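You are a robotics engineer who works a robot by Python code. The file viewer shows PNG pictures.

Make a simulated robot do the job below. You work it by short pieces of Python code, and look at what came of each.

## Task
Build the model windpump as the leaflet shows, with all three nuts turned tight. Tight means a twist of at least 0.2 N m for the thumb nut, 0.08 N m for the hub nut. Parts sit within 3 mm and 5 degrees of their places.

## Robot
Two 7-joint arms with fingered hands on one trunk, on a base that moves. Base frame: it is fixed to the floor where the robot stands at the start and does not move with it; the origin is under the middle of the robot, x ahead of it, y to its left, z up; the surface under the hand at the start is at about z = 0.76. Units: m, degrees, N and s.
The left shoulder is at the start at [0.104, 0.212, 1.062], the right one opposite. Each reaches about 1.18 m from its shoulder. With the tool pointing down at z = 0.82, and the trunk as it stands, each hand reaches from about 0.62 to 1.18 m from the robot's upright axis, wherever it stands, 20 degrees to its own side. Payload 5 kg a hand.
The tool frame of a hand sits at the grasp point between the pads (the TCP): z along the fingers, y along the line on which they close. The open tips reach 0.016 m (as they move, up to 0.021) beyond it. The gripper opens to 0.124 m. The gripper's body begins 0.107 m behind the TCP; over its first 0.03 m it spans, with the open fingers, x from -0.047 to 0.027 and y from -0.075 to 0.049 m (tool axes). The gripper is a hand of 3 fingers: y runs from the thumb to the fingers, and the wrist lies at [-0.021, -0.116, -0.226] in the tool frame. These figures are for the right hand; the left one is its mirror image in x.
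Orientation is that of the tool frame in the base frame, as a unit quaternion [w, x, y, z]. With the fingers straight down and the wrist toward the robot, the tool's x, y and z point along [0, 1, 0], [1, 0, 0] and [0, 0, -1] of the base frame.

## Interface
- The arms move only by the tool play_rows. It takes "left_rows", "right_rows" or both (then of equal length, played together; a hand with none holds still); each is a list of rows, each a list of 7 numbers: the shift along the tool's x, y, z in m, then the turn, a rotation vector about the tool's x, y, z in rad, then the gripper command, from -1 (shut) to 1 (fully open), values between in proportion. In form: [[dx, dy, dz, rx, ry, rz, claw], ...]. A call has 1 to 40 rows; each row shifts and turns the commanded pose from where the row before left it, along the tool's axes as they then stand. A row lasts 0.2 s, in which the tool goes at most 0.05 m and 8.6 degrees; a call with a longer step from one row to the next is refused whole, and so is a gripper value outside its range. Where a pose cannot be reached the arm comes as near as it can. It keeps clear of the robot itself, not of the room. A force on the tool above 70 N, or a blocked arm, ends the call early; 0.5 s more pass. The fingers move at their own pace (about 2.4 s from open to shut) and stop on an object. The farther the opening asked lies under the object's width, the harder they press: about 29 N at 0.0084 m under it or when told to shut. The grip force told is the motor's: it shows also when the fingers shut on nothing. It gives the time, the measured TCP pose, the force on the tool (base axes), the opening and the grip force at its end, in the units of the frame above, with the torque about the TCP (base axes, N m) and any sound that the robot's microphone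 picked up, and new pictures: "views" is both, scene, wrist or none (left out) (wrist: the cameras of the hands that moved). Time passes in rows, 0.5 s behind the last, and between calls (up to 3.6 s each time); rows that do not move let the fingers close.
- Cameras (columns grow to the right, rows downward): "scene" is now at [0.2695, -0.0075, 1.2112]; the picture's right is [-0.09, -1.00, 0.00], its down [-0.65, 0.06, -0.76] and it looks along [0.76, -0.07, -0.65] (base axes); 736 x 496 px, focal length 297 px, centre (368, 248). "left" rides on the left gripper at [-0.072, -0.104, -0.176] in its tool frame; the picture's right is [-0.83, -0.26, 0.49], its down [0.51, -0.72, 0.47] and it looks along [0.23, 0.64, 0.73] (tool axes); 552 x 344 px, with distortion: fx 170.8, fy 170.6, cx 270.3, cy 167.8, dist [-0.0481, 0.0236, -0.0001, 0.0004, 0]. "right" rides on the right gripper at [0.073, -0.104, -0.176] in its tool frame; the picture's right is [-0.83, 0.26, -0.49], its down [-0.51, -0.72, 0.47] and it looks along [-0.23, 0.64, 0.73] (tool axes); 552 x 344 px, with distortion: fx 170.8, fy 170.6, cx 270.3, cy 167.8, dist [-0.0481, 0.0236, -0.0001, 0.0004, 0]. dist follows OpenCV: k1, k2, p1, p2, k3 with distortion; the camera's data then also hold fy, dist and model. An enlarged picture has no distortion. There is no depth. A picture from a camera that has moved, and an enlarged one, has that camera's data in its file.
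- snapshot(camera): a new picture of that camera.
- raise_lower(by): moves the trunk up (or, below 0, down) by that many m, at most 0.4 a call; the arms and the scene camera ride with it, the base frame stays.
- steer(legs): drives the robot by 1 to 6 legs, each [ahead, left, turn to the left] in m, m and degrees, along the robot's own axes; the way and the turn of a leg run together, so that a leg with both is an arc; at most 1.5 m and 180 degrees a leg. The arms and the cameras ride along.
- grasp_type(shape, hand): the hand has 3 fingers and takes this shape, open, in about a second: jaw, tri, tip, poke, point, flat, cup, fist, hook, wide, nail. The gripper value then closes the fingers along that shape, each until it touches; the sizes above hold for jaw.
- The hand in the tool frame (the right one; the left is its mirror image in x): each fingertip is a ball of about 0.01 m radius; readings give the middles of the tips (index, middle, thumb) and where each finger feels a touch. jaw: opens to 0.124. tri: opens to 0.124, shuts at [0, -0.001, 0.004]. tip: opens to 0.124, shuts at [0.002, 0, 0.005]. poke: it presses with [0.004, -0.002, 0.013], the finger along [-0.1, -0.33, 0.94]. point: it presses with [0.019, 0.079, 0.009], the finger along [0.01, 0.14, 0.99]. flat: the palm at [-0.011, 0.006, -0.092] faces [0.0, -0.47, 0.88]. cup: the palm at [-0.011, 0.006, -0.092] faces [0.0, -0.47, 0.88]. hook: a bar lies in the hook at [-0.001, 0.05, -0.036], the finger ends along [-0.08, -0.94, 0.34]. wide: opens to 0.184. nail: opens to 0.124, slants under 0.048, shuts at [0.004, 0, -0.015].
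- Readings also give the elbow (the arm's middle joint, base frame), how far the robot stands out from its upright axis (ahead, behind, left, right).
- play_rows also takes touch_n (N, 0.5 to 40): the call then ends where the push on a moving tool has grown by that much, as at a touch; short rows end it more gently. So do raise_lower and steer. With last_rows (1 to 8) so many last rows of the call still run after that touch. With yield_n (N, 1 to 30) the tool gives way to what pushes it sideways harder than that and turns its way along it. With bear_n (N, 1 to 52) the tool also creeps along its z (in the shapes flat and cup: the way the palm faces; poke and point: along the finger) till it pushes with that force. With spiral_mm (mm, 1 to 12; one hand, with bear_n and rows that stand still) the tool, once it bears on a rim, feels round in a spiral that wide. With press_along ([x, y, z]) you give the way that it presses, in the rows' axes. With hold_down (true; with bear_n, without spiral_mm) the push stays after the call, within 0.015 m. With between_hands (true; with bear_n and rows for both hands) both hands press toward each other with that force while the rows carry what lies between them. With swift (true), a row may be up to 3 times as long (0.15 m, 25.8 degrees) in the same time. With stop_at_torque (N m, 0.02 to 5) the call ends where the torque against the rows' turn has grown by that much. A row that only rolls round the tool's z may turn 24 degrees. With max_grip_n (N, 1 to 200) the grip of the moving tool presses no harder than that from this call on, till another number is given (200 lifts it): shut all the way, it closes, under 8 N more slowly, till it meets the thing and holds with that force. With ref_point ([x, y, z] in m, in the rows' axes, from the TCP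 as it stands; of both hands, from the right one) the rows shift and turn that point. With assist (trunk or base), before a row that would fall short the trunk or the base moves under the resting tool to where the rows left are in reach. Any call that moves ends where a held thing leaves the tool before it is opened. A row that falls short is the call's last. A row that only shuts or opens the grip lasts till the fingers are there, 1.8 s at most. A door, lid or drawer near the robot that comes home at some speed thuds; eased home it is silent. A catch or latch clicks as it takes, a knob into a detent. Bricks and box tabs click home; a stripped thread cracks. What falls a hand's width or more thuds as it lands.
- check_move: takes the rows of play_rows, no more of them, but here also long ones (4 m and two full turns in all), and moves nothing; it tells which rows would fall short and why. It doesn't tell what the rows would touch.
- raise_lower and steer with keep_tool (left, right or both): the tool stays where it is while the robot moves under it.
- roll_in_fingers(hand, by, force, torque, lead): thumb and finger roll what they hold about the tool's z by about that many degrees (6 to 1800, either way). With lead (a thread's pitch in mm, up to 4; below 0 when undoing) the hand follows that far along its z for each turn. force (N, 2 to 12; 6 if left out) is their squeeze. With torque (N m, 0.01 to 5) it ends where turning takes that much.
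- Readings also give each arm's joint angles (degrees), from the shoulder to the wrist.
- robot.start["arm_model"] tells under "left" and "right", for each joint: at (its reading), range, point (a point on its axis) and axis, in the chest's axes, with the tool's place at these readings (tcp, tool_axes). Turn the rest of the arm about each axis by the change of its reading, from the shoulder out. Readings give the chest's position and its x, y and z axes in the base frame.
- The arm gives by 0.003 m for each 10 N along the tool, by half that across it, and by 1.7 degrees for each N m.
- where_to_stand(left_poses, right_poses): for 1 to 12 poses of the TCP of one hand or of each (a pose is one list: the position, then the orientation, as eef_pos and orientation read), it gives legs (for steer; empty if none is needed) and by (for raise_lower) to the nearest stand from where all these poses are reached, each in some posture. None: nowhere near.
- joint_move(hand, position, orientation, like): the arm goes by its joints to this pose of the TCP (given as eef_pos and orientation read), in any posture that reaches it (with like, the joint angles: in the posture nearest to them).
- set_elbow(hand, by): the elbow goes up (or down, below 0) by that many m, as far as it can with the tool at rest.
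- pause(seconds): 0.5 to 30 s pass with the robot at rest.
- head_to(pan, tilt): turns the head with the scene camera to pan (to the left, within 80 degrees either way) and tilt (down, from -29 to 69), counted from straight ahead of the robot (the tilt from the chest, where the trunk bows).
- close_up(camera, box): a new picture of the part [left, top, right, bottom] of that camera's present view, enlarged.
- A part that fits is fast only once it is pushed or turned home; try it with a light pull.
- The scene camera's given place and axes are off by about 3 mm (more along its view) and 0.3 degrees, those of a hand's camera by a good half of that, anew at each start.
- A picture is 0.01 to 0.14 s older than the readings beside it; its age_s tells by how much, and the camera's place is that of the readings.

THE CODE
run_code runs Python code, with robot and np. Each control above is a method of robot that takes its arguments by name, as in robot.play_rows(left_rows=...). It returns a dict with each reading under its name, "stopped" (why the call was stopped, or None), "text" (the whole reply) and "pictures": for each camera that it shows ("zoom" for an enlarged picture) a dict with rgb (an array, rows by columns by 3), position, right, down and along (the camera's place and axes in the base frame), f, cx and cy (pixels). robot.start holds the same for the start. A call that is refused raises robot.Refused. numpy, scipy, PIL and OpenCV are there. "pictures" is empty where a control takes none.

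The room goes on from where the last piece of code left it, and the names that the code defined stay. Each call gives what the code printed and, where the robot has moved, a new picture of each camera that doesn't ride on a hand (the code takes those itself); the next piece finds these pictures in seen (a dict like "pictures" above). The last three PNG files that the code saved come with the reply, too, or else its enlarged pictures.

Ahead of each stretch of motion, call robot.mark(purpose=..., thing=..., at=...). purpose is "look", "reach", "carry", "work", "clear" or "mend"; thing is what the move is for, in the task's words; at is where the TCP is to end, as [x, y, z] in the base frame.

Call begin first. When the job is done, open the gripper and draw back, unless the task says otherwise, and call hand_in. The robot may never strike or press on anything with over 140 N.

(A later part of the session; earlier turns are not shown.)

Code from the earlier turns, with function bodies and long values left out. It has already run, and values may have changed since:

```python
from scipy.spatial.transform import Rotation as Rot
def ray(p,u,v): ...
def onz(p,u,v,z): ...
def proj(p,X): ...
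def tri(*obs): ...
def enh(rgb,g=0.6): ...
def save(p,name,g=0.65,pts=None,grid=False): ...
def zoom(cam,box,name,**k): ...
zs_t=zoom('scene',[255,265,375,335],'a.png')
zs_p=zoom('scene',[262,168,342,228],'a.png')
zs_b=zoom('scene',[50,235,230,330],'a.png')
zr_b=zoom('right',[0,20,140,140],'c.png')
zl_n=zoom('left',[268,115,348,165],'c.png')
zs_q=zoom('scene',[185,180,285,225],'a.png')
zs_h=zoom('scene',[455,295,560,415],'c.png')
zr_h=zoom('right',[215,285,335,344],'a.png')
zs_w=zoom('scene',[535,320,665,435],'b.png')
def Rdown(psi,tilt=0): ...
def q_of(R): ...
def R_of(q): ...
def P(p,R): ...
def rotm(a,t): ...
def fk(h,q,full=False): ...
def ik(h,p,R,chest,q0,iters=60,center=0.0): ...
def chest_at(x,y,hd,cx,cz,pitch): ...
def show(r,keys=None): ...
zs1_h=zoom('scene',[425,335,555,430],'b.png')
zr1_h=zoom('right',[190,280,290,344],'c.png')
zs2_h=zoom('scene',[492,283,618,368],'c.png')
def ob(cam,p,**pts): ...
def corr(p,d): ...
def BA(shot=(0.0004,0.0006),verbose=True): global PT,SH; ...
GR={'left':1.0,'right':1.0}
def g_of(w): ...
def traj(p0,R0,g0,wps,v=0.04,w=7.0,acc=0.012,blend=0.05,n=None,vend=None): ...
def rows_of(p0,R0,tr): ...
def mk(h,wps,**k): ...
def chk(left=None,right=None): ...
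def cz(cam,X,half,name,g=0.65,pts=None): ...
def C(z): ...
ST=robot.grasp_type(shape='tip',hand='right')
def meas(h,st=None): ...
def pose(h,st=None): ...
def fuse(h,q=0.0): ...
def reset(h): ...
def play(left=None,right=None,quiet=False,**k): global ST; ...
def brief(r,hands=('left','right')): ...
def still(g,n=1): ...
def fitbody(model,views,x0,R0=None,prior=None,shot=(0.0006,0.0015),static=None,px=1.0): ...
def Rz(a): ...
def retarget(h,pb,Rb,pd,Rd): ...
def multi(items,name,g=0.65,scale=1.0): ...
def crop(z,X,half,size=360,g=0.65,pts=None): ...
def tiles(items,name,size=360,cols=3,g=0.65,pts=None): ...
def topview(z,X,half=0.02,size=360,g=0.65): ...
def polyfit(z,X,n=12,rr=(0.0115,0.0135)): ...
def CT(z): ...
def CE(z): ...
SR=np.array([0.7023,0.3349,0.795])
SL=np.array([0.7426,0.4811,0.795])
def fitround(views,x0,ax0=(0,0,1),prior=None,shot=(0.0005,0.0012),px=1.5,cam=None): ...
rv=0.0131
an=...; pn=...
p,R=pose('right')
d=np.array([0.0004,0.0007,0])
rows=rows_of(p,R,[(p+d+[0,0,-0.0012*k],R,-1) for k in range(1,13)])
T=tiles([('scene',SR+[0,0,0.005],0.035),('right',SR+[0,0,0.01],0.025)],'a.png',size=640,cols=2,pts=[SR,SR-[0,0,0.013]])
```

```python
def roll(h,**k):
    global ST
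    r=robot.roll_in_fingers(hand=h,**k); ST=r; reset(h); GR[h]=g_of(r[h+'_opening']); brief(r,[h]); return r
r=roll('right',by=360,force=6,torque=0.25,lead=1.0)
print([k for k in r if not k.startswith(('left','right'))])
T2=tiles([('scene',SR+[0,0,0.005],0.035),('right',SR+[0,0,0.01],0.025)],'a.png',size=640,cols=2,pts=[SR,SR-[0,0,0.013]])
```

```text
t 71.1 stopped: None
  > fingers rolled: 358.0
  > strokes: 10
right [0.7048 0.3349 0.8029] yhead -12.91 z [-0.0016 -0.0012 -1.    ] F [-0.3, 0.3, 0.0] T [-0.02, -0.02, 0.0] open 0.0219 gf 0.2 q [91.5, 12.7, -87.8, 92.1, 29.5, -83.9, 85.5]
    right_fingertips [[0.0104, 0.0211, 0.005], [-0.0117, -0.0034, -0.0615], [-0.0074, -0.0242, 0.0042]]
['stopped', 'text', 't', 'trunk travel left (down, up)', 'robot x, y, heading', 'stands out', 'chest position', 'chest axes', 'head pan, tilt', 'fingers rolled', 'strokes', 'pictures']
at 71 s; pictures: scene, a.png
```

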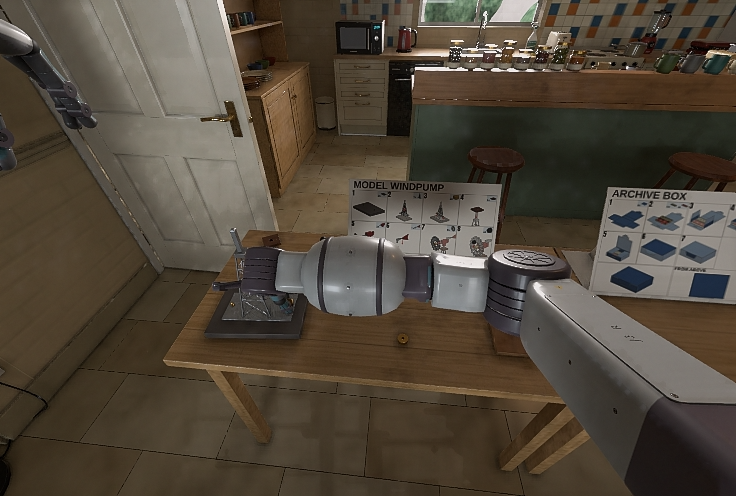

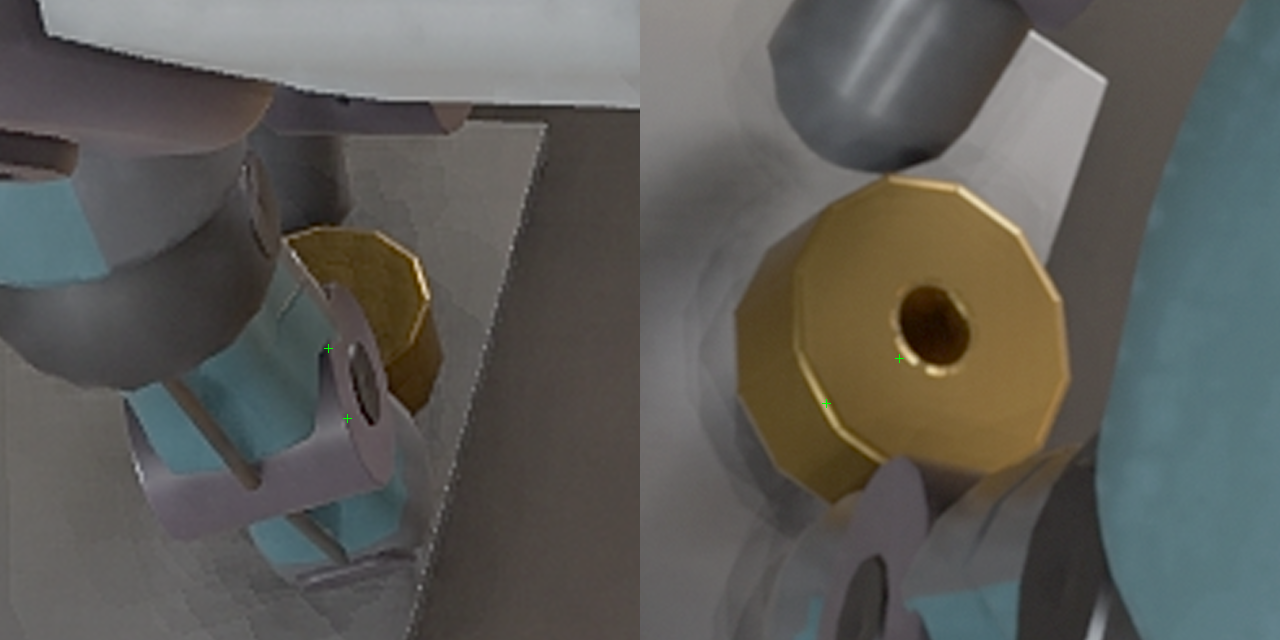

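```python
def nut_h(z,uv,S):
    o,d=ray(z,*uv); t=((S[:2]-o[:2])@d[:2])/(d[:2]@d[:2]); X=o+t*d; return X[2],np.linalg.norm(X[:2]-S[:2])
print(nut_h(C(T[1]),(958,335),SR),nut_h(C(T2[1]),(932,327),SR))
r=roll('right',by=720,force=6,torque=0.25,lead=1.2)
T3=tiles([('scene',SR+[0,0,0.005],0.035),('right',SR+[0,0,0.01],0.025)],'a.png',size=640,cols=2,pts=[SR,SR-[0,0,0.013]])
```

```text
(np.float64(0.8037357321099082), np.float64(0.0009182417967295306)) (np.float64(0.8012279558899553), np.float64(0.0006943330784150692))
t 111.4 stopped: None
  > fingers rolled: 718.0
  > strokes: 19
right [0.7027 0.3348 0.8012] yhead -12.91 z [-0.0016 -0.0012 -1.    ] F [0.2, -0.1, 1.5] T [0.01, 0.01, 0.0] open 0.0264 gf 0.2 q [91.3, 12.7, -87.8, 91.9, 29.3, -83.7, 85.5]
    right_mean force [-1.17, -0.07, 0.13]
    right_fingertips [[0.0091, 0.0214, 0.005], [-0.0132, -0.0035, -0.0626], [-0.0073, -0.024, 0.0028]]
    right_touch [[0.0135, 0.0231, 0.0162], None, [-0.0038, -0.0269, 0.0152]]
at 111 s; pictures: scene, a.png
```

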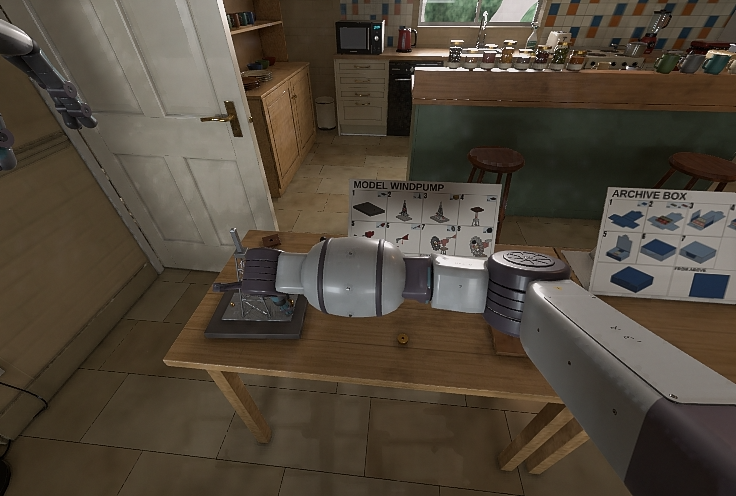

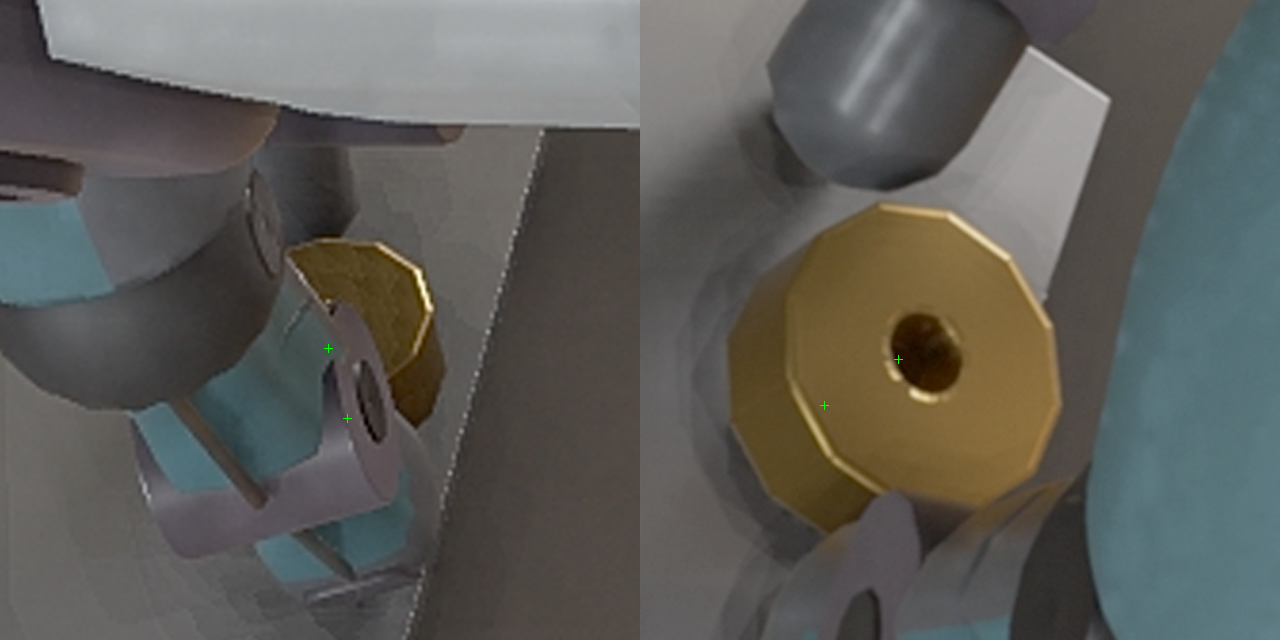

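```python
print(nut_h(C(T3[1]),(924,355),SR))
r=roll('right',by=720,force=7,torque=0.3,lead=0.01)
T4=tiles([('scene',SR+[0,0,0.005],0.035),('right',SR+[0,0,0.01],0.025)],'a.png',size=640,cols=2,pts=[SR,SR-[0,0,0.013]])
```

```text
(np.float64(0.7983581488107813), np.float64(0.0008443149779066169))
t 150.4 stopped: the twist at the wrist rose to the torque asked for
  > fingers rolled: 273.0
  > strokes: 8
  > stopped: the twist at the wrist rose to the torque asked for
right [0.7038 0.3311 0.8014] yhead -81.01 z [ 0.0639  0.0291 -0.9975] F [-3.8, -6.3, 2.1] T [-0.36, -0.11, 0.36] open 0.0293 gf 0.1 q [91.8, -1.6, -86.0, 72.2, 41.0, -114.0, 141.4]
    right_mean force [-2.12, -2.52, 2.36]
    right_fingertips [[0.0022, 0.0241, 0.0053], [-0.0128, -0.0037, -0.0566], [0.0001, -0.0283, 0.0039]]
    right_touch [None, None, [0.0038, -0.0616, -0.0613]]
at 150 s; pictures: scene, a.png
```

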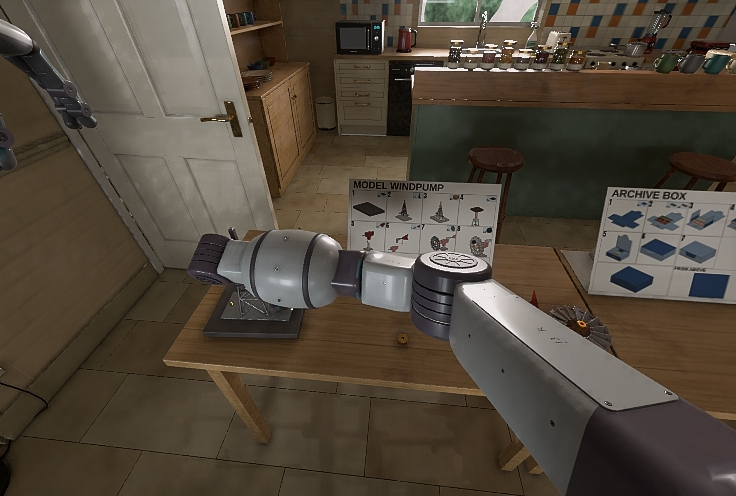

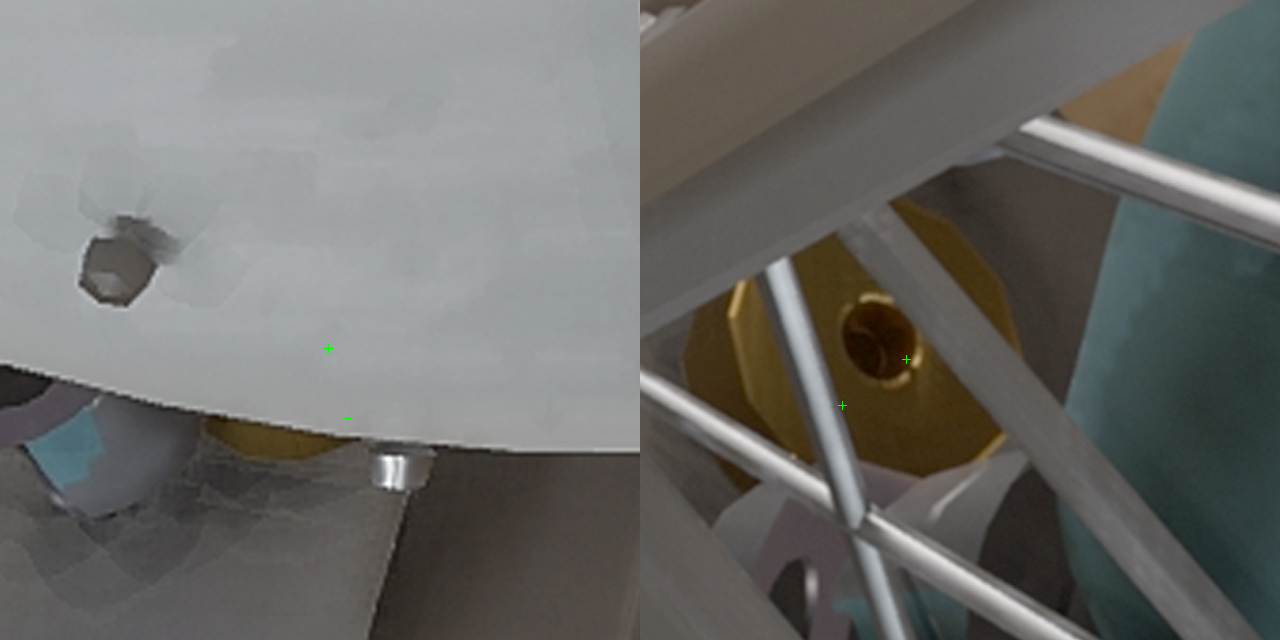

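```python
pts=[PT[k] for k in('bFL','bFR','bNL','bNR')]+[SL]
z1=cz('scene',[0.722,0.408,0.85],90,'a.png',pts=pts)
z3=cz('left',[0.722,0.408,0.85],90,'c.png',pts=pts)
z2=robot.snapshot(camera='right')['pictures']['right']; save(z2,'b.png')
```

```text
at 150 s; pictures: a.png, c.png, b.png
```

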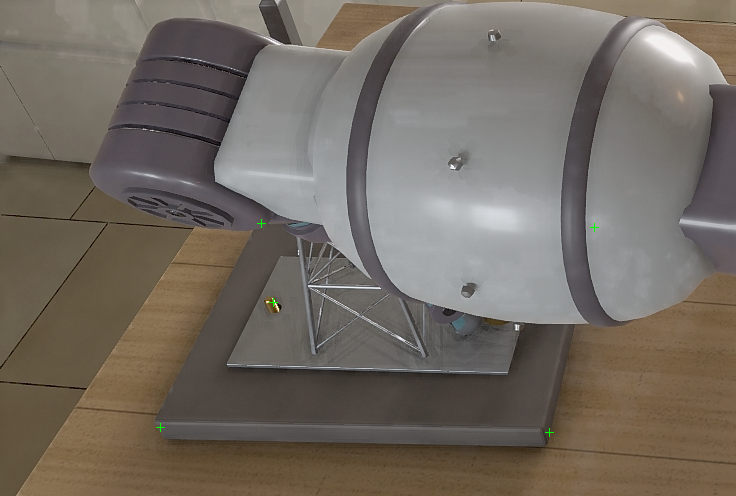

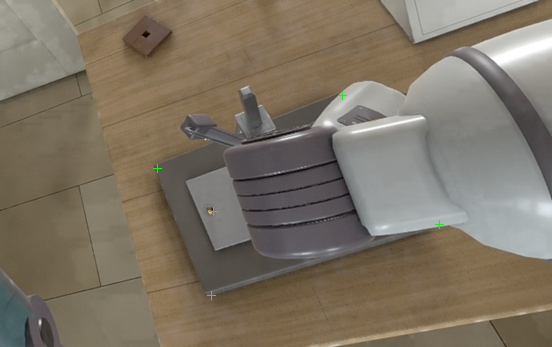

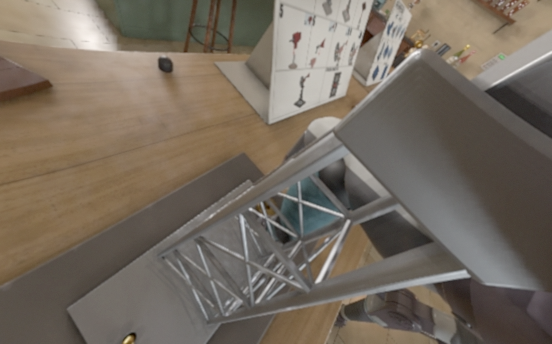

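```python
robot.mark(purpose='mend',thing='thumb nut',at=[0.704,0.336,0.802])
g=g_of(0.038)
rows=[[0,0,-0.0005,0,0,-np.radians(a),g] for a in (2,4,6)]+[[0,0,0,0,0,-np.radians(a),g] for a in (7,7,5,3)]
r=play(right=rows)
```

```text
t 153.6 stopped: None
right [0.7034 0.3308 0.8021] yhead -46.97 z [ 0.0628  0.0312 -0.9975] F [-0.7, -0.2, 0.8] T [0.04, 0.01, -0.02] open 0.0336 gf 0.0 q [95.9, 6.2, -93.9, 86.1, 35.5, -99.0, 119.7]
    right_fingertips [[0.001, 0.0281, 0.006], [-0.0128, -0.0037, -0.0566], [0.0, -0.0296, 0.0042]]
    right_touch [None, None, [0.0048, -0.0342, 0.0175]]
    right joints allow a turn about the tool's z of [70.0, -100.0]
  est right [0.7035 0.3309 0.8025] sd 0.57
at 154 s; pictures: scene
```

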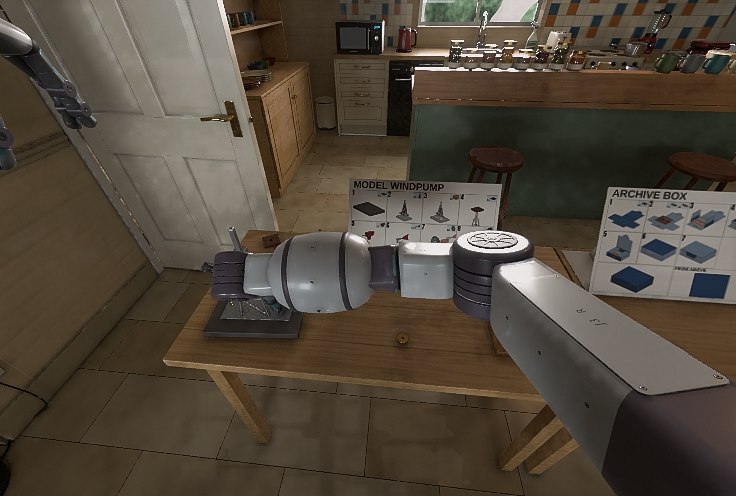

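```python
r=play(right=mk('right',[([0.7045,0.3365,0.8035],Rdown(3),g_of(0.04))],v=0.004,w=7,acc=0.002))
pts=[PT[k] for k in('bFL','bFR','bNL','bNR')]+[SL]
z1=cz('scene',[0.722,0.408,0.80],62,'a.png',pts=pts)
T4=tiles([('scene',SR+[0,0,0.005],0.035),('right',SR+[0,0,0.005],0.025)],'b.png',size=640,cols=2,pts=[SR,SR-[0,0,0.013]])
z2=cz('right',[0.715,0.39,0.80],110,'c.png',pts=pts)
```

```text
t 155.8 stopped: None
right [0.704  0.3373 0.8018] yhead 3.08 z [ 0.0016 -0.007  -1.    ] F [0.2, -0.3, -0.9] T [-0.01, -0.01, -0.01] open 0.0414 gf 0.0 q [102.5, 15.0, -101.2, 93.5, 38.1, -66.7, 80.9]
    right_fingertips [[0.0004, 0.0296, 0.0052], [-0.0128, -0.0037, -0.0566], [0.0001, -0.0305, 0.0044]]
    right joints allow a turn about the tool's z of [120.0, -50.0]
  est right [0.7043 0.3368 0.8029] sd 0.49
at 156 s; pictures: scene, a.png, b.png, c.png
```

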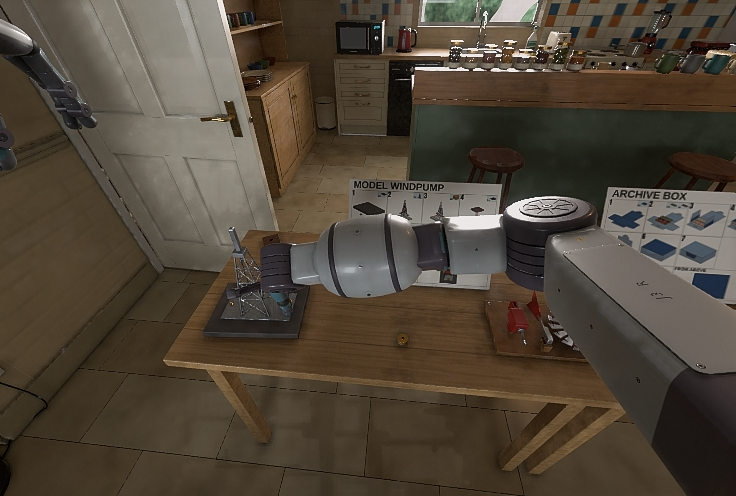

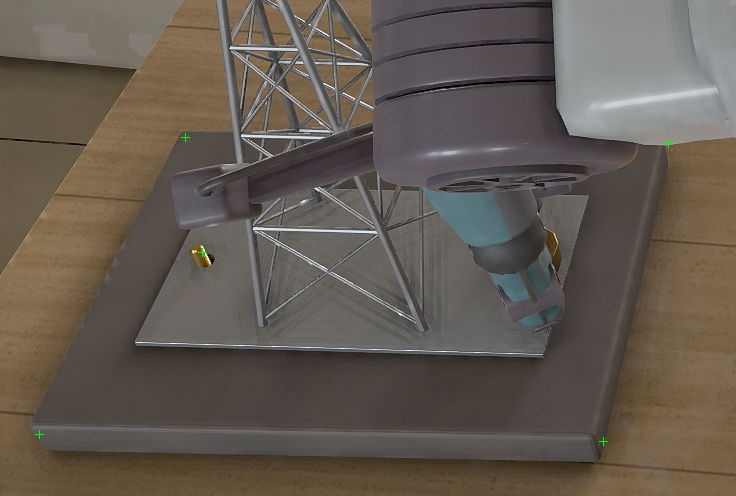

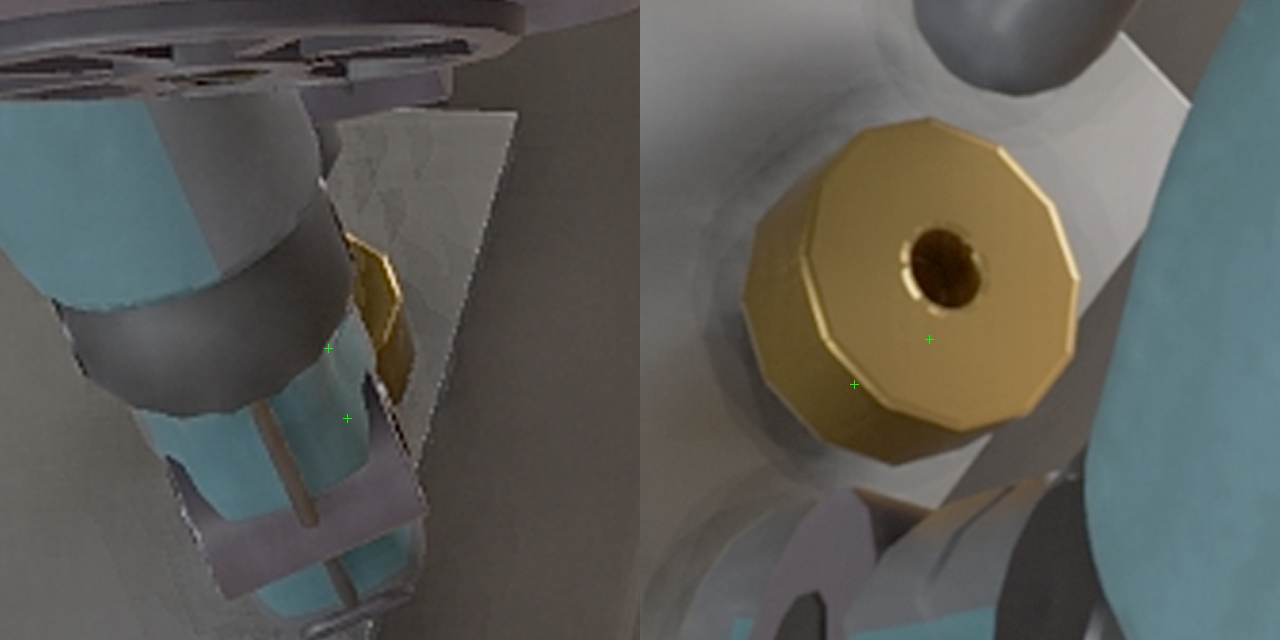

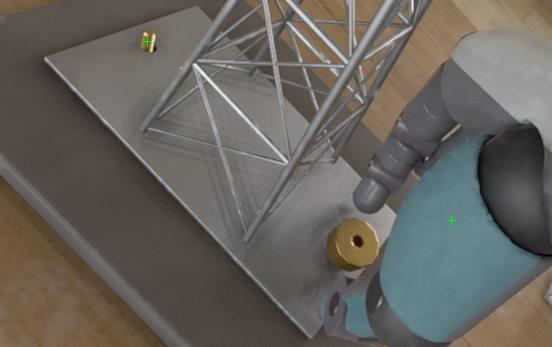

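```python
vs=[(928,117),(1001,146),(1056,206),(1081,283),(1074,359),(1028,415),(962,428),(886,405),(828,341),(806,260),(818,185),(863,133)]
p,R=pose('right')
pn,an=fitround([(T4[1],[(rv,0,uv) for uv in vs]+[(0,0,(944,269))])],[0,0,0.004],cam=CT,shot=(1e-5,1e-5),px=2)
print(p+R@pn, R@an)
for z in(0.003,0.004,0.005): print(onz(CT(T4[1]),944,269,z))
def phase(z,vs,zt):
    X=np.array([onz(C(z),*uv,zt) for uv in vs]); c=X.mean(0); a=np.arctan2(X[:,1]-c[1],X[:,0]-c[0])
    return c,np.linalg.norm((X-c)[:,:2],axis=1).mean(),(np.degrees(np.angle(np.exp(12j*a).sum()))/12+15)%30
print(phase(T4[1],vs,0.798))
```

```text
rms 1.5 max 2.8 p [-0.0002  0.0028  0.0074] axis [0.0098 0.0135 0.9999] off deg 0.96 sd mm [0.5027 0.7323 1.2543] deg [0.9839 0.9801]
[0.7071 0.3367 0.7955] [ 0.0136  0.0079 -0.9999]
[0.0018 0.0002 0.003 ]
[0.0014 0.0008 0.004 ]
[0.001  0.0014 0.005 ]
(array([0.7067, 0.3367, 0.798 ]), np.float64(0.013081033484189953), np.float64(12.167130236735117))
at 156 s; pictures: none, as the robot has not moved
```

```python
robot.mark(purpose='work',thing='thumb nut',at=[0.707,0.337,0.801])
p,R=pose('right')
tp=p+R@np.array([0.0003,0.0023,0]); tp[2]=0.8012
r=play(right=mk('right',[(tp,Rdown(6),g_of(0.034))],v=0.002,w=2,acc=0.002)+still(-1,3),max_grip_n=25)
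T5=tiles([('right',SR+[0.004,0.002,0.003],0.025)],'a.png',size=640,cols=1)
```

```text
t 157.6 stopped: None
right [0.7066 0.3379 0.8012] yhead 6.16 z [ 0.0027  0.003  -1.    ] F [-4.4, -0.9, 0.0] T [0.01, -0.02, -0.05] open 0.0257 gf 25.4 q [102.4, 15.6, -101.3, 93.3, 38.4, -63.9, 78.3]
    right_mean force [-2.15, 0.01, 0.02]
    right_fingertips [[0.0029, 0.0184, 0.0026], [-0.0121, -0.0034, -0.0624], [0.0005, -0.021, 0.0028]]
    right_touch [[0.0013, 0.0124, 0.0033], None, [-0.0012, -0.0138, 0.0023]]
    right joints allow a turn about the tool's z of [130.0, -50.0]
  est right [0.7066 0.3374 0.8012] sd 0.44
at 158 s; pictures: scene, a.png
```

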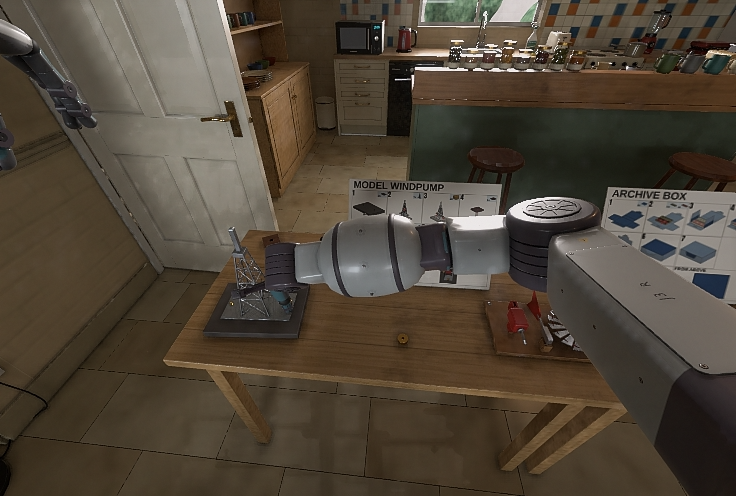

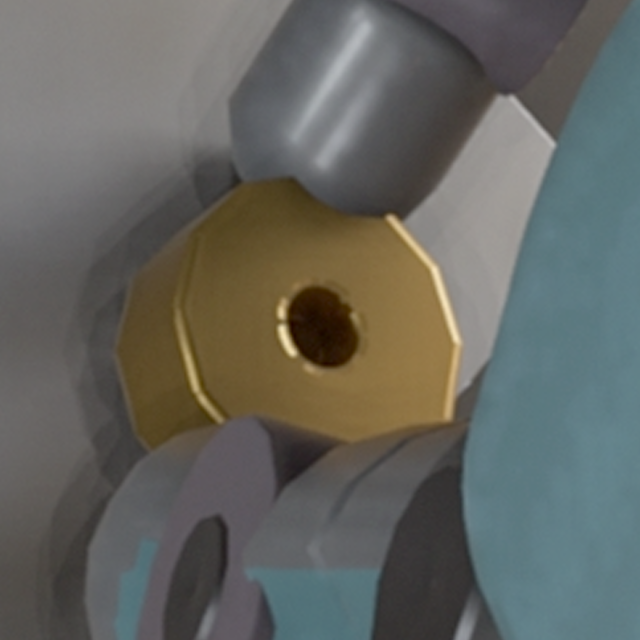

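```python
rows=[[0,-0.0003,0.0005,0,0,np.radians(2),-1] for _ in range(3)]+[[0,0,0,0,0,np.radians(2.5),-1] for _ in range(6)]+still(-1,3)
r=play(right=rows,stop_at_torque=0.3)
T6=tiles([('right',SR+[0.004,0.002,0.003],0.025)],'a.png',size=640,cols=1)
```

```text
t 160.2 stopped: None
right [0.7059 0.3363 0.8001] yhead -14.79 z [ 0.0019  0.004  -1.    ] F [0.4, 0.3, 3.6] T [0.02, -0.08, 0.09] open 0.0227 gf 24.4 q [100.1, 11.7, -98.7, 91.4, 36.2, -79.5, 95.1]
    right_mean force [0.51, -0.18, 2.84]
    right_fingertips [[0.0037, 0.0179, 0.0042], [-0.0117, -0.0016, -0.072], [-0.0023, -0.0199, 0.0034]]
    right_touch [[0.004, 0.0117, 0.0041], None, [-0.0016, -0.013, 0.0036]]
    right joints allow a turn about the tool's z of [100.0, -70.0]
  est right [0.7058 0.3371 0.7998] sd 0.41
at 160 s; pictures: scene, a.png
```

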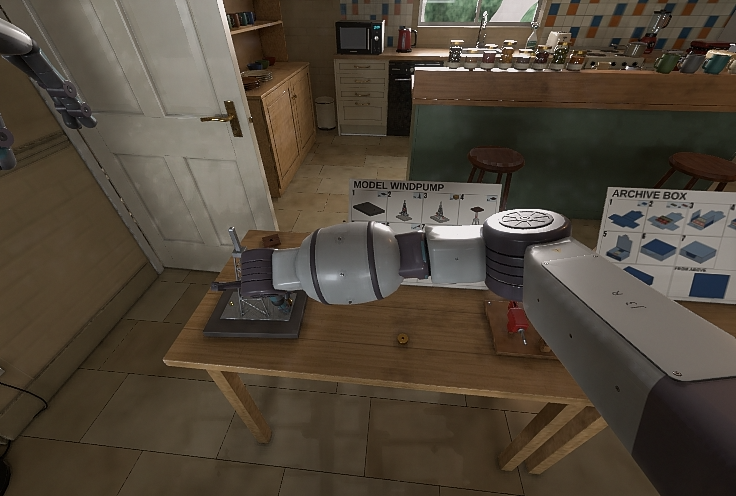

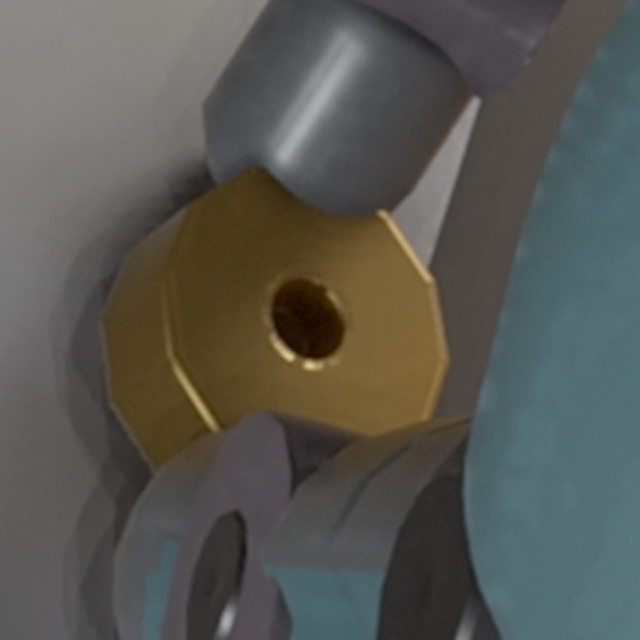

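```python
def phase2(z,cen,vs,zt):
    c=onz(C(z),*cen,zt); X=np.array([onz(C(z),*uv,zt) for uv in vs]); a=np.arctan2(X[:,1]-c[1],X[:,0]-c[0])
    return c,np.linalg.norm((X-c)[:,:2],axis=1).mean().round(4),((np.degrees(a)+15)%30).round(1),((np.degrees(np.angle(np.exp(12j*a).sum()))/12+15)%30).round(1)
print(phase2(T4[1],(944,269),vs,0.798))
print(phase2(T5[0],(322,327),[(392,215),(437,268),(461,344),(450,421),(196,390),(176,312),(192,240)],0.798))
print(phase2(T6[0],(307,319),[(383,210),(432,279),(447,360),(216,430),(171,355),(164,275)],0.798))
```

```text
(array([0.7067, 0.3369, 0.798 ]), np.float64(0.0131), array([12.6, 10.9, 10.8, 11.2, 12. , 11.5, 13.1, 12.5, 12.8, 13.2, 13.1, 12.6]), np.float64(12.2))
(array([0.7059, 0.3365, 0.798 ]), np.float64(0.013), array([ 7.1, 11.6, 12.8, 12.7, 11.2, 13.8, 15.5]), np.float64(12.2))
(array([0.7061, 0.3381, 0.798 ]), np.float64(0.013), array([13.9, 13.2, 13. , 10.1, 10.8, 12.3]), np.float64(12.2))
at 160 s; pictures: none, as the robot has not moved
```

```python
rows=[[0,0,0,0,0,np.radians(2.5),-1] for _ in range(6)]
r=play(right=rows,stop_at_torque=0.18,max_grip_n=200)
T6=tiles([('right',SR+[0.004,0.002,0.003],0.025)],'a.png',size=640,cols=1)
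```

```text
t 162.1 stopped: stopped in row 6 (right hand): the torque grew by the amount asked; the commanded pose is now the measured one
  > stopped in row 6 (right hand): the torque grew by the amount asked; the commanded pose is now the measured one
right [0.7059 0.3359 0.8002] yhead -25.48 z [ 0.0012  0.0055 -1.    ] F [-1.3, -1.0, 0.3] T [0.05, -0.03, 0.2] open 0.0218 gf 28.7 q [99.1, 9.3, -97.6, 89.2, 36.8, -86.6, 102.9]
    right_fingertips [[0.0021, 0.0164, 0.004], [-0.0117, -0.0016, -0.072], [-0.0023, -0.0199, 0.0034]]
    right_touch [[0.001, 0.0108, 0.0037], None, [-0.0005, -0.0128, 0.0026]]
    right joints allow a turn about the tool's z of [90.0, -80.0]
  est right [0.7059 0.3359 0.8002] sd 0.8
at 162 s; pictures: scene, a.png
```

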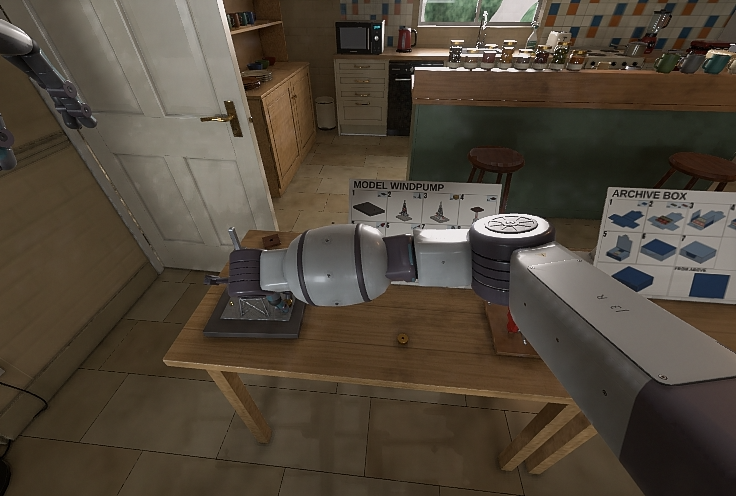

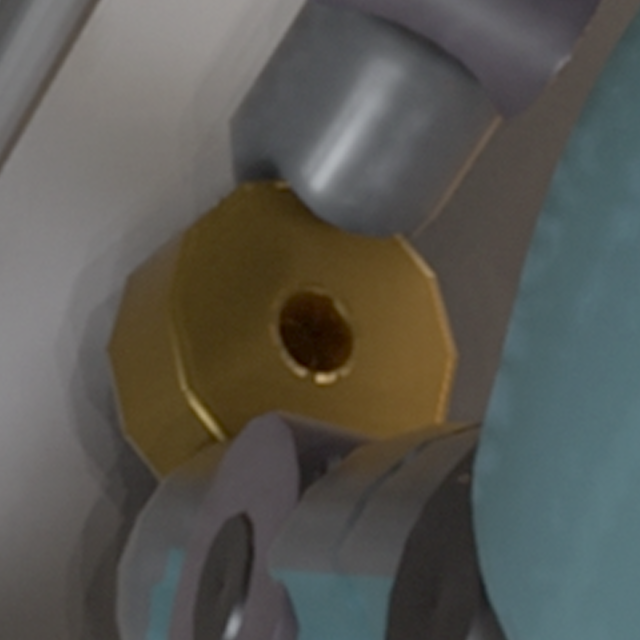

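```python
print(phase2(T6[0],(316,335),[(435,277),(458,356),(186,388),(174,312),(184,235),(399,233)],0.798))
```

```text
(array([0.705 , 0.3374, 0.798 ]), np.float64(0.013), array([ 9.2,  9.9,  6.2,  9.1, 10.1, 29.6]), np.float64(7.9))
at 162 s; pictures: none, as the robot has not moved
```

```python
za=cz('scene',[0.722,0.408,0.80],62,'a.png',pts=pts)
rows=[[0,0,0,0,0,np.radians(2),-1] for _ in range(6)]
r=play(right=rows,stop_at_torque=0.13)
T6=tiles([('right',SR+[0.004,0.002,0.003],0.025)],'b.png',size=640,cols=1)
zb=cz('scene',[0.722,0.408,0.80],62,'c.png',pts=pts)
```

```text
t 163.4 stopped: stopped in row 3 (right hand): the torque grew by the amount asked; the commanded pose is now the measured one
  > stopped in row 3 (right hand): the torque grew by the amount asked; the commanded pose is now the measured one
right [0.7051 0.335  0.8007] yhead -29.07 z [ 0.0021  0.0082 -1.    ] F [-0.2, 0.3, 0.3] T [0.0, -0.03, 0.27] open 0.0219 gf 29.0 q [98.5, 8.6, -96.7, 88.4, 36.8, -89.0, 105.3]
    right_fingertips [[0.0021, 0.0164, 0.004], [-0.0117, -0.0016, -0.072], [-0.0008, -0.0205, 0.0034]]
    right_touch [[0.0015, 0.0122, 0.0042], None, [0.0014, -0.0128, 0.0027]]
    right joints allow a turn about the tool's z of [90.0, -80.0]
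  est right [0.7051 0.335  0.8007] sd 0.8
at 163 s; pictures: scene, a.png, b.png, c.png
```

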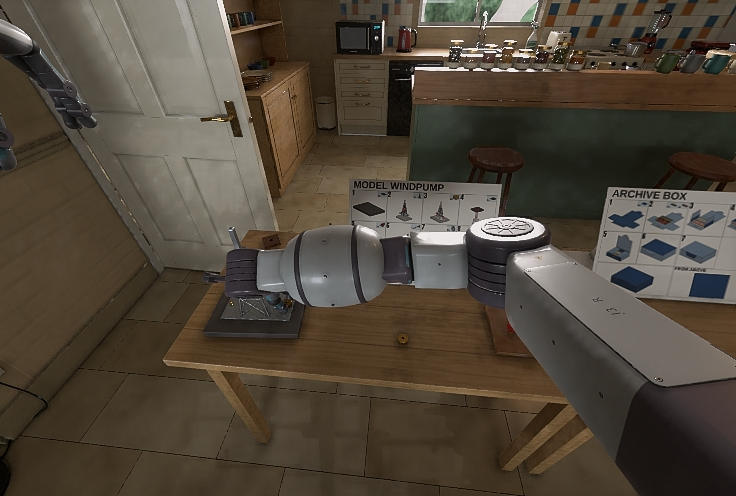

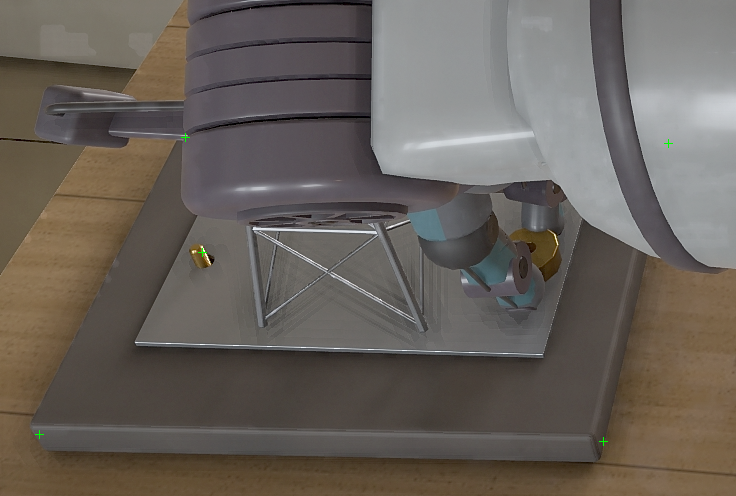

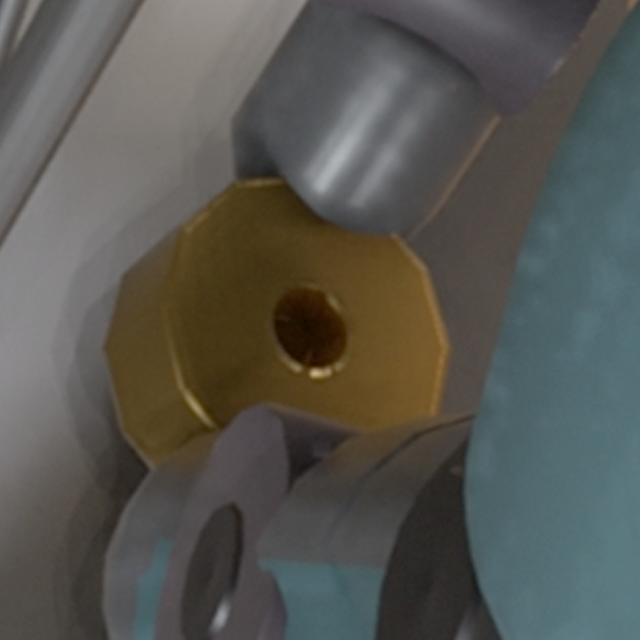

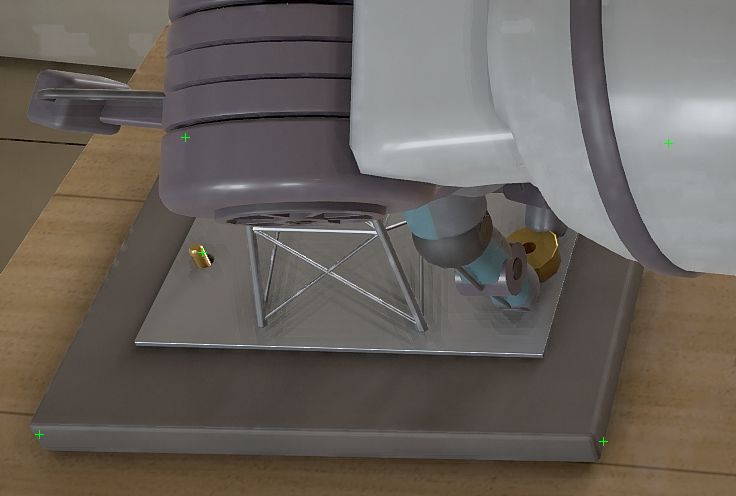

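```python
for z in(zs_h,zs1_h,zs2_h,zs_w,zs_q,zs_p,zs_t,zs_b): z['cam']='scene'
for z in(zr_h,zr1_h,zr_b): z['cam']='right'
zl_n['cam']='left'
a,b,c_,d_,e_=[C(z) for z in(zs_h,zs1_h,zs2_h,zr_h,zr1_h)]
print('body top rear L',tri((a,241,122),(b,124,137),(c_,111,146),(d_,180,203),(e_,180,138)))
print('body top rear R',tri((a,324,138),(b,200,152),(c_,178,152),(d_,260,268),(e_,232,182)))
print('body top front L',tri((a,236,238),(b,113,250),(c_,134,245),(e_,103,258)))
print('body top front R',tri((a,330,258),(b,196,268),(c_,212,250),(e_,152,310)))
print('collar',tri((a,277,284),(b,147,291),(c_,172,273),(e_,113,298)))
print('tail top rear L',tri((a,455,281),(b,311,284),(c_,299,255)))
print('tail top rear R',tri((a,486,287),(b,340,290),(c_,324,256)))
print('tail top front L',tri((a,469,380),(b,313,377),(c_,332,336)))
print('tail top front R',tri((a,504,388),(b,345,385),(c_,359,333)))
print('holder top front R',tri((a,498,432),(b,341,423),(c_,354,373)))
print('holder top front L',tri((a,441,418),(b,291,412),(c_,308,366)))
print(PT['shtip'],PT['slot'],PT['hub'],PT['screw'])
```

```text
body top rear L (array([ 0.5127, -0.1901,  0.8384]), [2.6, 1.9, 4.4, 6.0, 2.9])
body top rear R (array([ 0.5044, -0.2203,  0.8373]), [0.2, 0.4, 1.0, 0.3, 1.7])
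body top front L (array([ 0.4689, -0.1747,  0.8377]), [0.2, 0.8, 0.6, 1.5])
body top front R (array([ 0.4588, -0.2029,  0.8386]), [0.2, 1.3, 0.2, 1.3])
collar (array([ 0.4571, -0.1867,  0.8291]), [0.8, 0.8, 1.5, 0.8])
tail top rear L (array([ 0.4592, -0.2543,  0.8152]), [0.3, 0.1, 0.3])
tail top rear R (array([ 0.4569, -0.2651,  0.8135]), [0.4, 0.3, 0.4])
tail top front L (array([ 0.4266, -0.2436,  0.8125]), [0.6, 0.5, 1.1])
tail top front R (array([ 0.4233, -0.2536,  0.8134]), [0.7, 0.5, 0.4])
holder top front R (array([ 0.4168, -0.2548,  0.795 ]), [0.4, 0.2, 0.2])
holder top front L (array([ 0.4215, -0.2361,  0.7989]), [0.1, 0.8, 0.8])
[ 0.4233 -0.1747  0.8284] [ 0.5207 -0.2105  0.8405] [ 0.4432 -0.3529  0.8142] [ 0.5809 -0.1986  0.7735]
at 163 s; pictures: none, as the robot has not moved
```

```python
robot.mark(purpose='clear',thing='thumb nut',at=[0.69,0.29,0.87])
p,R=pose('right')
r=play(right=still(g_of(0.04),1),quiet=True)
N1=PT['n1'].copy()
robot.mark(purpose='reach',thing='thumb nut',at=[0.539,0.07,0.777])
ST=robot.grasp_type(shape='tip',hand='left'); GR['left']=1.0; fuse('left')
HEADC=np.array([0.4855,-0.197,0.841])
rr=mk('right',[(p+[-0.003,-0.008,0.045],Rdown(-25),g_of(0.04)),([0.62,0.20,0.92],Rdown(-5),None),([0.50,-0.16,0.94],Rdown(62),g_of(0.06)),([HEADC[0],HEADC[1],0.915],Rdown(69.8),None)],v=0.04,acc=0.01,blend=0.05)
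ll=mk('left',[([0.57,0.36,1.17],Rdown(-12),g_of(0.08)),([N1[0],N1[1]+0.015,0.87],Rdown(-16),g_of(0.045)),([N1[0]+0.001,N1[1],0.80],None,g_of(0.044))],v=0.045,acc=0.01,blend=0.06)
print(len(rr),len(ll))
ll=still(1.0,8)+ll
N=max(len(rr),len(ll)); rr=rr+still(rr[-1][6],N-len(rr))
def sim(h,rows):
    p,R=pose(h); out=[]; q=np.array(ST[h+'_joint angles']); ch=(np.array(ST['chest position']),np.array(ST['chest axes']).T)
    for row in rows:
        p=p+R@np.array(row[:3]); R=R@Rot.from_rotvec(row[3:6]).as_matrix()
        q,e,m,pts=ik(h,p,R,ch,q,iters=20,center=0.05)
        sg=1 if h=='right' else -1
        cam=p+R@np.array([sg*0.073,-0.104,-0.176])
        segs=[(pts[1],pts[3],0.07),(pts[3],pts[5],0.075),(pts[5],p+R@np.array([0,0,-0.09]),0.055),(p+R@np.array([0,0,-0.09]),p,0.05),(cam,cam,0.025)]
        S=np.array([np.r_[a+(b-a)*t,rad] for a,b,rad in segs for t in np.linspace(0,1,6)])
        out.append((S,e,m,q))
    return out
def gap(A,B): return (np.linalg.norm(A[:,None,:3]-B[None,:,:3],axis=2)-A[:,None,3]-B[None,:,3]).min()
TOWER=np.array([[0.7255,0.4105,z,rad] for z,rad in[(0.80,0.05),(0.85,0.042),(0.9,0.033),(0.95,0.025),(1.0,0.01),(1.04,0.01)]])
sr,sl=sim('right',rr),sim('left',ll)
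print('arm-arm',[round(gap(a[0],b[0]),2) for a,b in zip(sr,sl)])
print('left-tower',[round(gap(b[0],TOWER),2) for b in sl])
print('right-tower',[round(gap(b[0],TOWER),2) for b in sr])
chk(left=ll,right=rr)
```

```text
21 22
arm-arm [np.float64(0.2), np.float64(0.19), np.float64(0.18), np.float64(0.2), np.float64(0.23), np.float64(0.25), np.float64(0.28), np.float64(0.28), np.float64(0.28), np.float64(0.28), np.float64(0.28), np.float64(0.28), np.float64(0.28), np.float64(0.28), np.float64(0.28), np.float64(0.28), np.float64(0.28), np.float64(0.28), np.float64(0.28), np.float64(0.28), np.float64(0.28), np.float64(0.28), np.float64(0.25), np.float64(0.22), np.float64(0.19), np.float64(0.17), np.float64(0.16), np.float64(0.16), np.float64(0.16), np.float64(0.16)]
left-tower [np.float64(0.24), np.float64(0.24), np.float64(0.24), np.float64(0.24), np.float64(0.24), np.float64(0.24), np.float64(0.24), np.float64(0.24), np.float64(0.23), np.float64(0.22), np.float64(0.2), np.float64(0.18), np.float64(0.16), np.float64(0.15), np.float64(0.15), np.float64(0.14), np.float64(0.14), np.float64(0.15), np.float64(0.16), np.float64(0.18), np.float64(0.19), np.float64(0.21), np.float64(0.2), np.float64(0.18), np.float64(0.17), np.float64(0.16), np.float64(0.16), np.float64(0.16), np.float64(0.16), np.float64(0.16)]
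right-tower [np.float64(-0.02), np.float64(-0.01), np.float64(-0.0), np.float64(0.03), np.float64(0.06), np.float64(0.1), np.float64(0.14), np.float64(0.18), np.float64(0.21), np.float64(0.25), np.float64(0.29), np.float64(0.33), np.float64(0.37), np.float64(0.41), np.float64(0.44), np.float64(0.48), np.float64(0.52), np.float64(0.54), np.float64(0.55), np.float64(0.56), np.float64(0.56), np.float64(0.56), np.float64(0.56), np.float64(0.56), np.float64(0.56), np.float64(0.56), np.float64(0.56), np.float64(0.56), np.float64(0.56), np.float64(0.56)]
every row is in reach
left fingertips at the last pose, as now bent (base frame): [[0.607, 0.05, 0.797], [0.539, 0.083, 0.856], [0.47, 0.089, 0.798]]
right fingertips at the last pose, as now bent (base frame): [[0.493, -0.167, 0.909], [0.493, -0.204, 0.971], [0.473, -0.225, 0.911]]
at 168 s; pictures: scene
```

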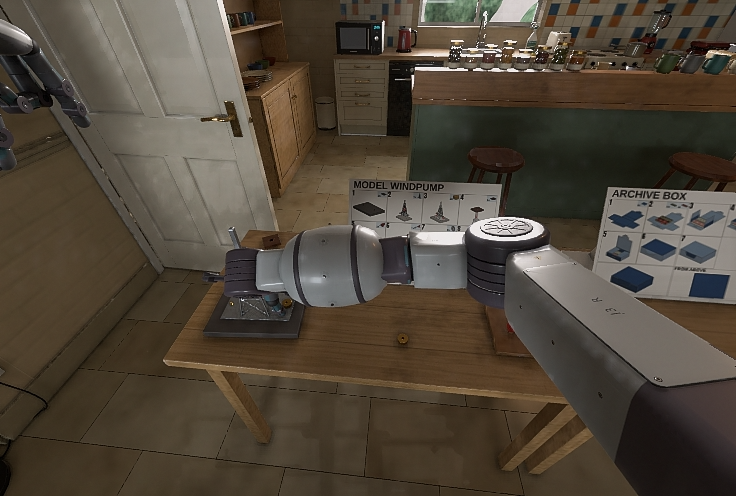

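```python
r=play(left=ll,right=rr)
z2=cz('left',N1,50,'a.png',pts=[N1])
zrh=cz('right',HEADC+[0,-0.03,-0.02],110,'b.png',pts=[PT['shtip'],PT['slot'],PT['hub'],PT['vt']])
zsT=cz('scene',[0.725,0.41,0.90],100,'c.png')
```

```text
t 176.7 stopped: None
left [0.5378 0.0689 0.7999] yhead -16.01 z [-0.0012  0.0016 -1.    ] F [0.0, 0.4, 0.1] T [0.04, -0.01, -0.02] open 0.0433 gf 0.0 q [81.0, 20.0, -82.7, 111.4, 21.1, -89.9, 79.0]
    left_fingertips [[-0.0022, 0.0275, 0.0036], [0.0129, -0.0046, -0.0585], [-0.0008, -0.0282, 0.0022]]
    left joints allow a turn about the tool's z of [240.0, -90.0]
right [ 0.4846 -0.1947  0.9135] yhead 69.61 z [-0.0013  0.0043 -1.    ] F [-0.6, 0.6, 0.0] T [0.0, 0.01, -0.03] open 0.0591 gf 0.1 q [109.8, 78.2, -97.2, 103.3, 120.5, -58.7, -67.0]
    right_fingertips [[0.0, 0.0392, 0.0049], [-0.0124, -0.0048, -0.0573], [-0.0001, -0.0409, 0.0029]]
    right joints allow a turn about the tool's z of [200.0, -140.0]
  est left [0.5382 0.0691 0.7999] sd 0.72
  est right [ 0.4848 -0.1952  0.9138] sd 0.7
at 177 s; pictures: scene, a.png, b.png, c.png
```

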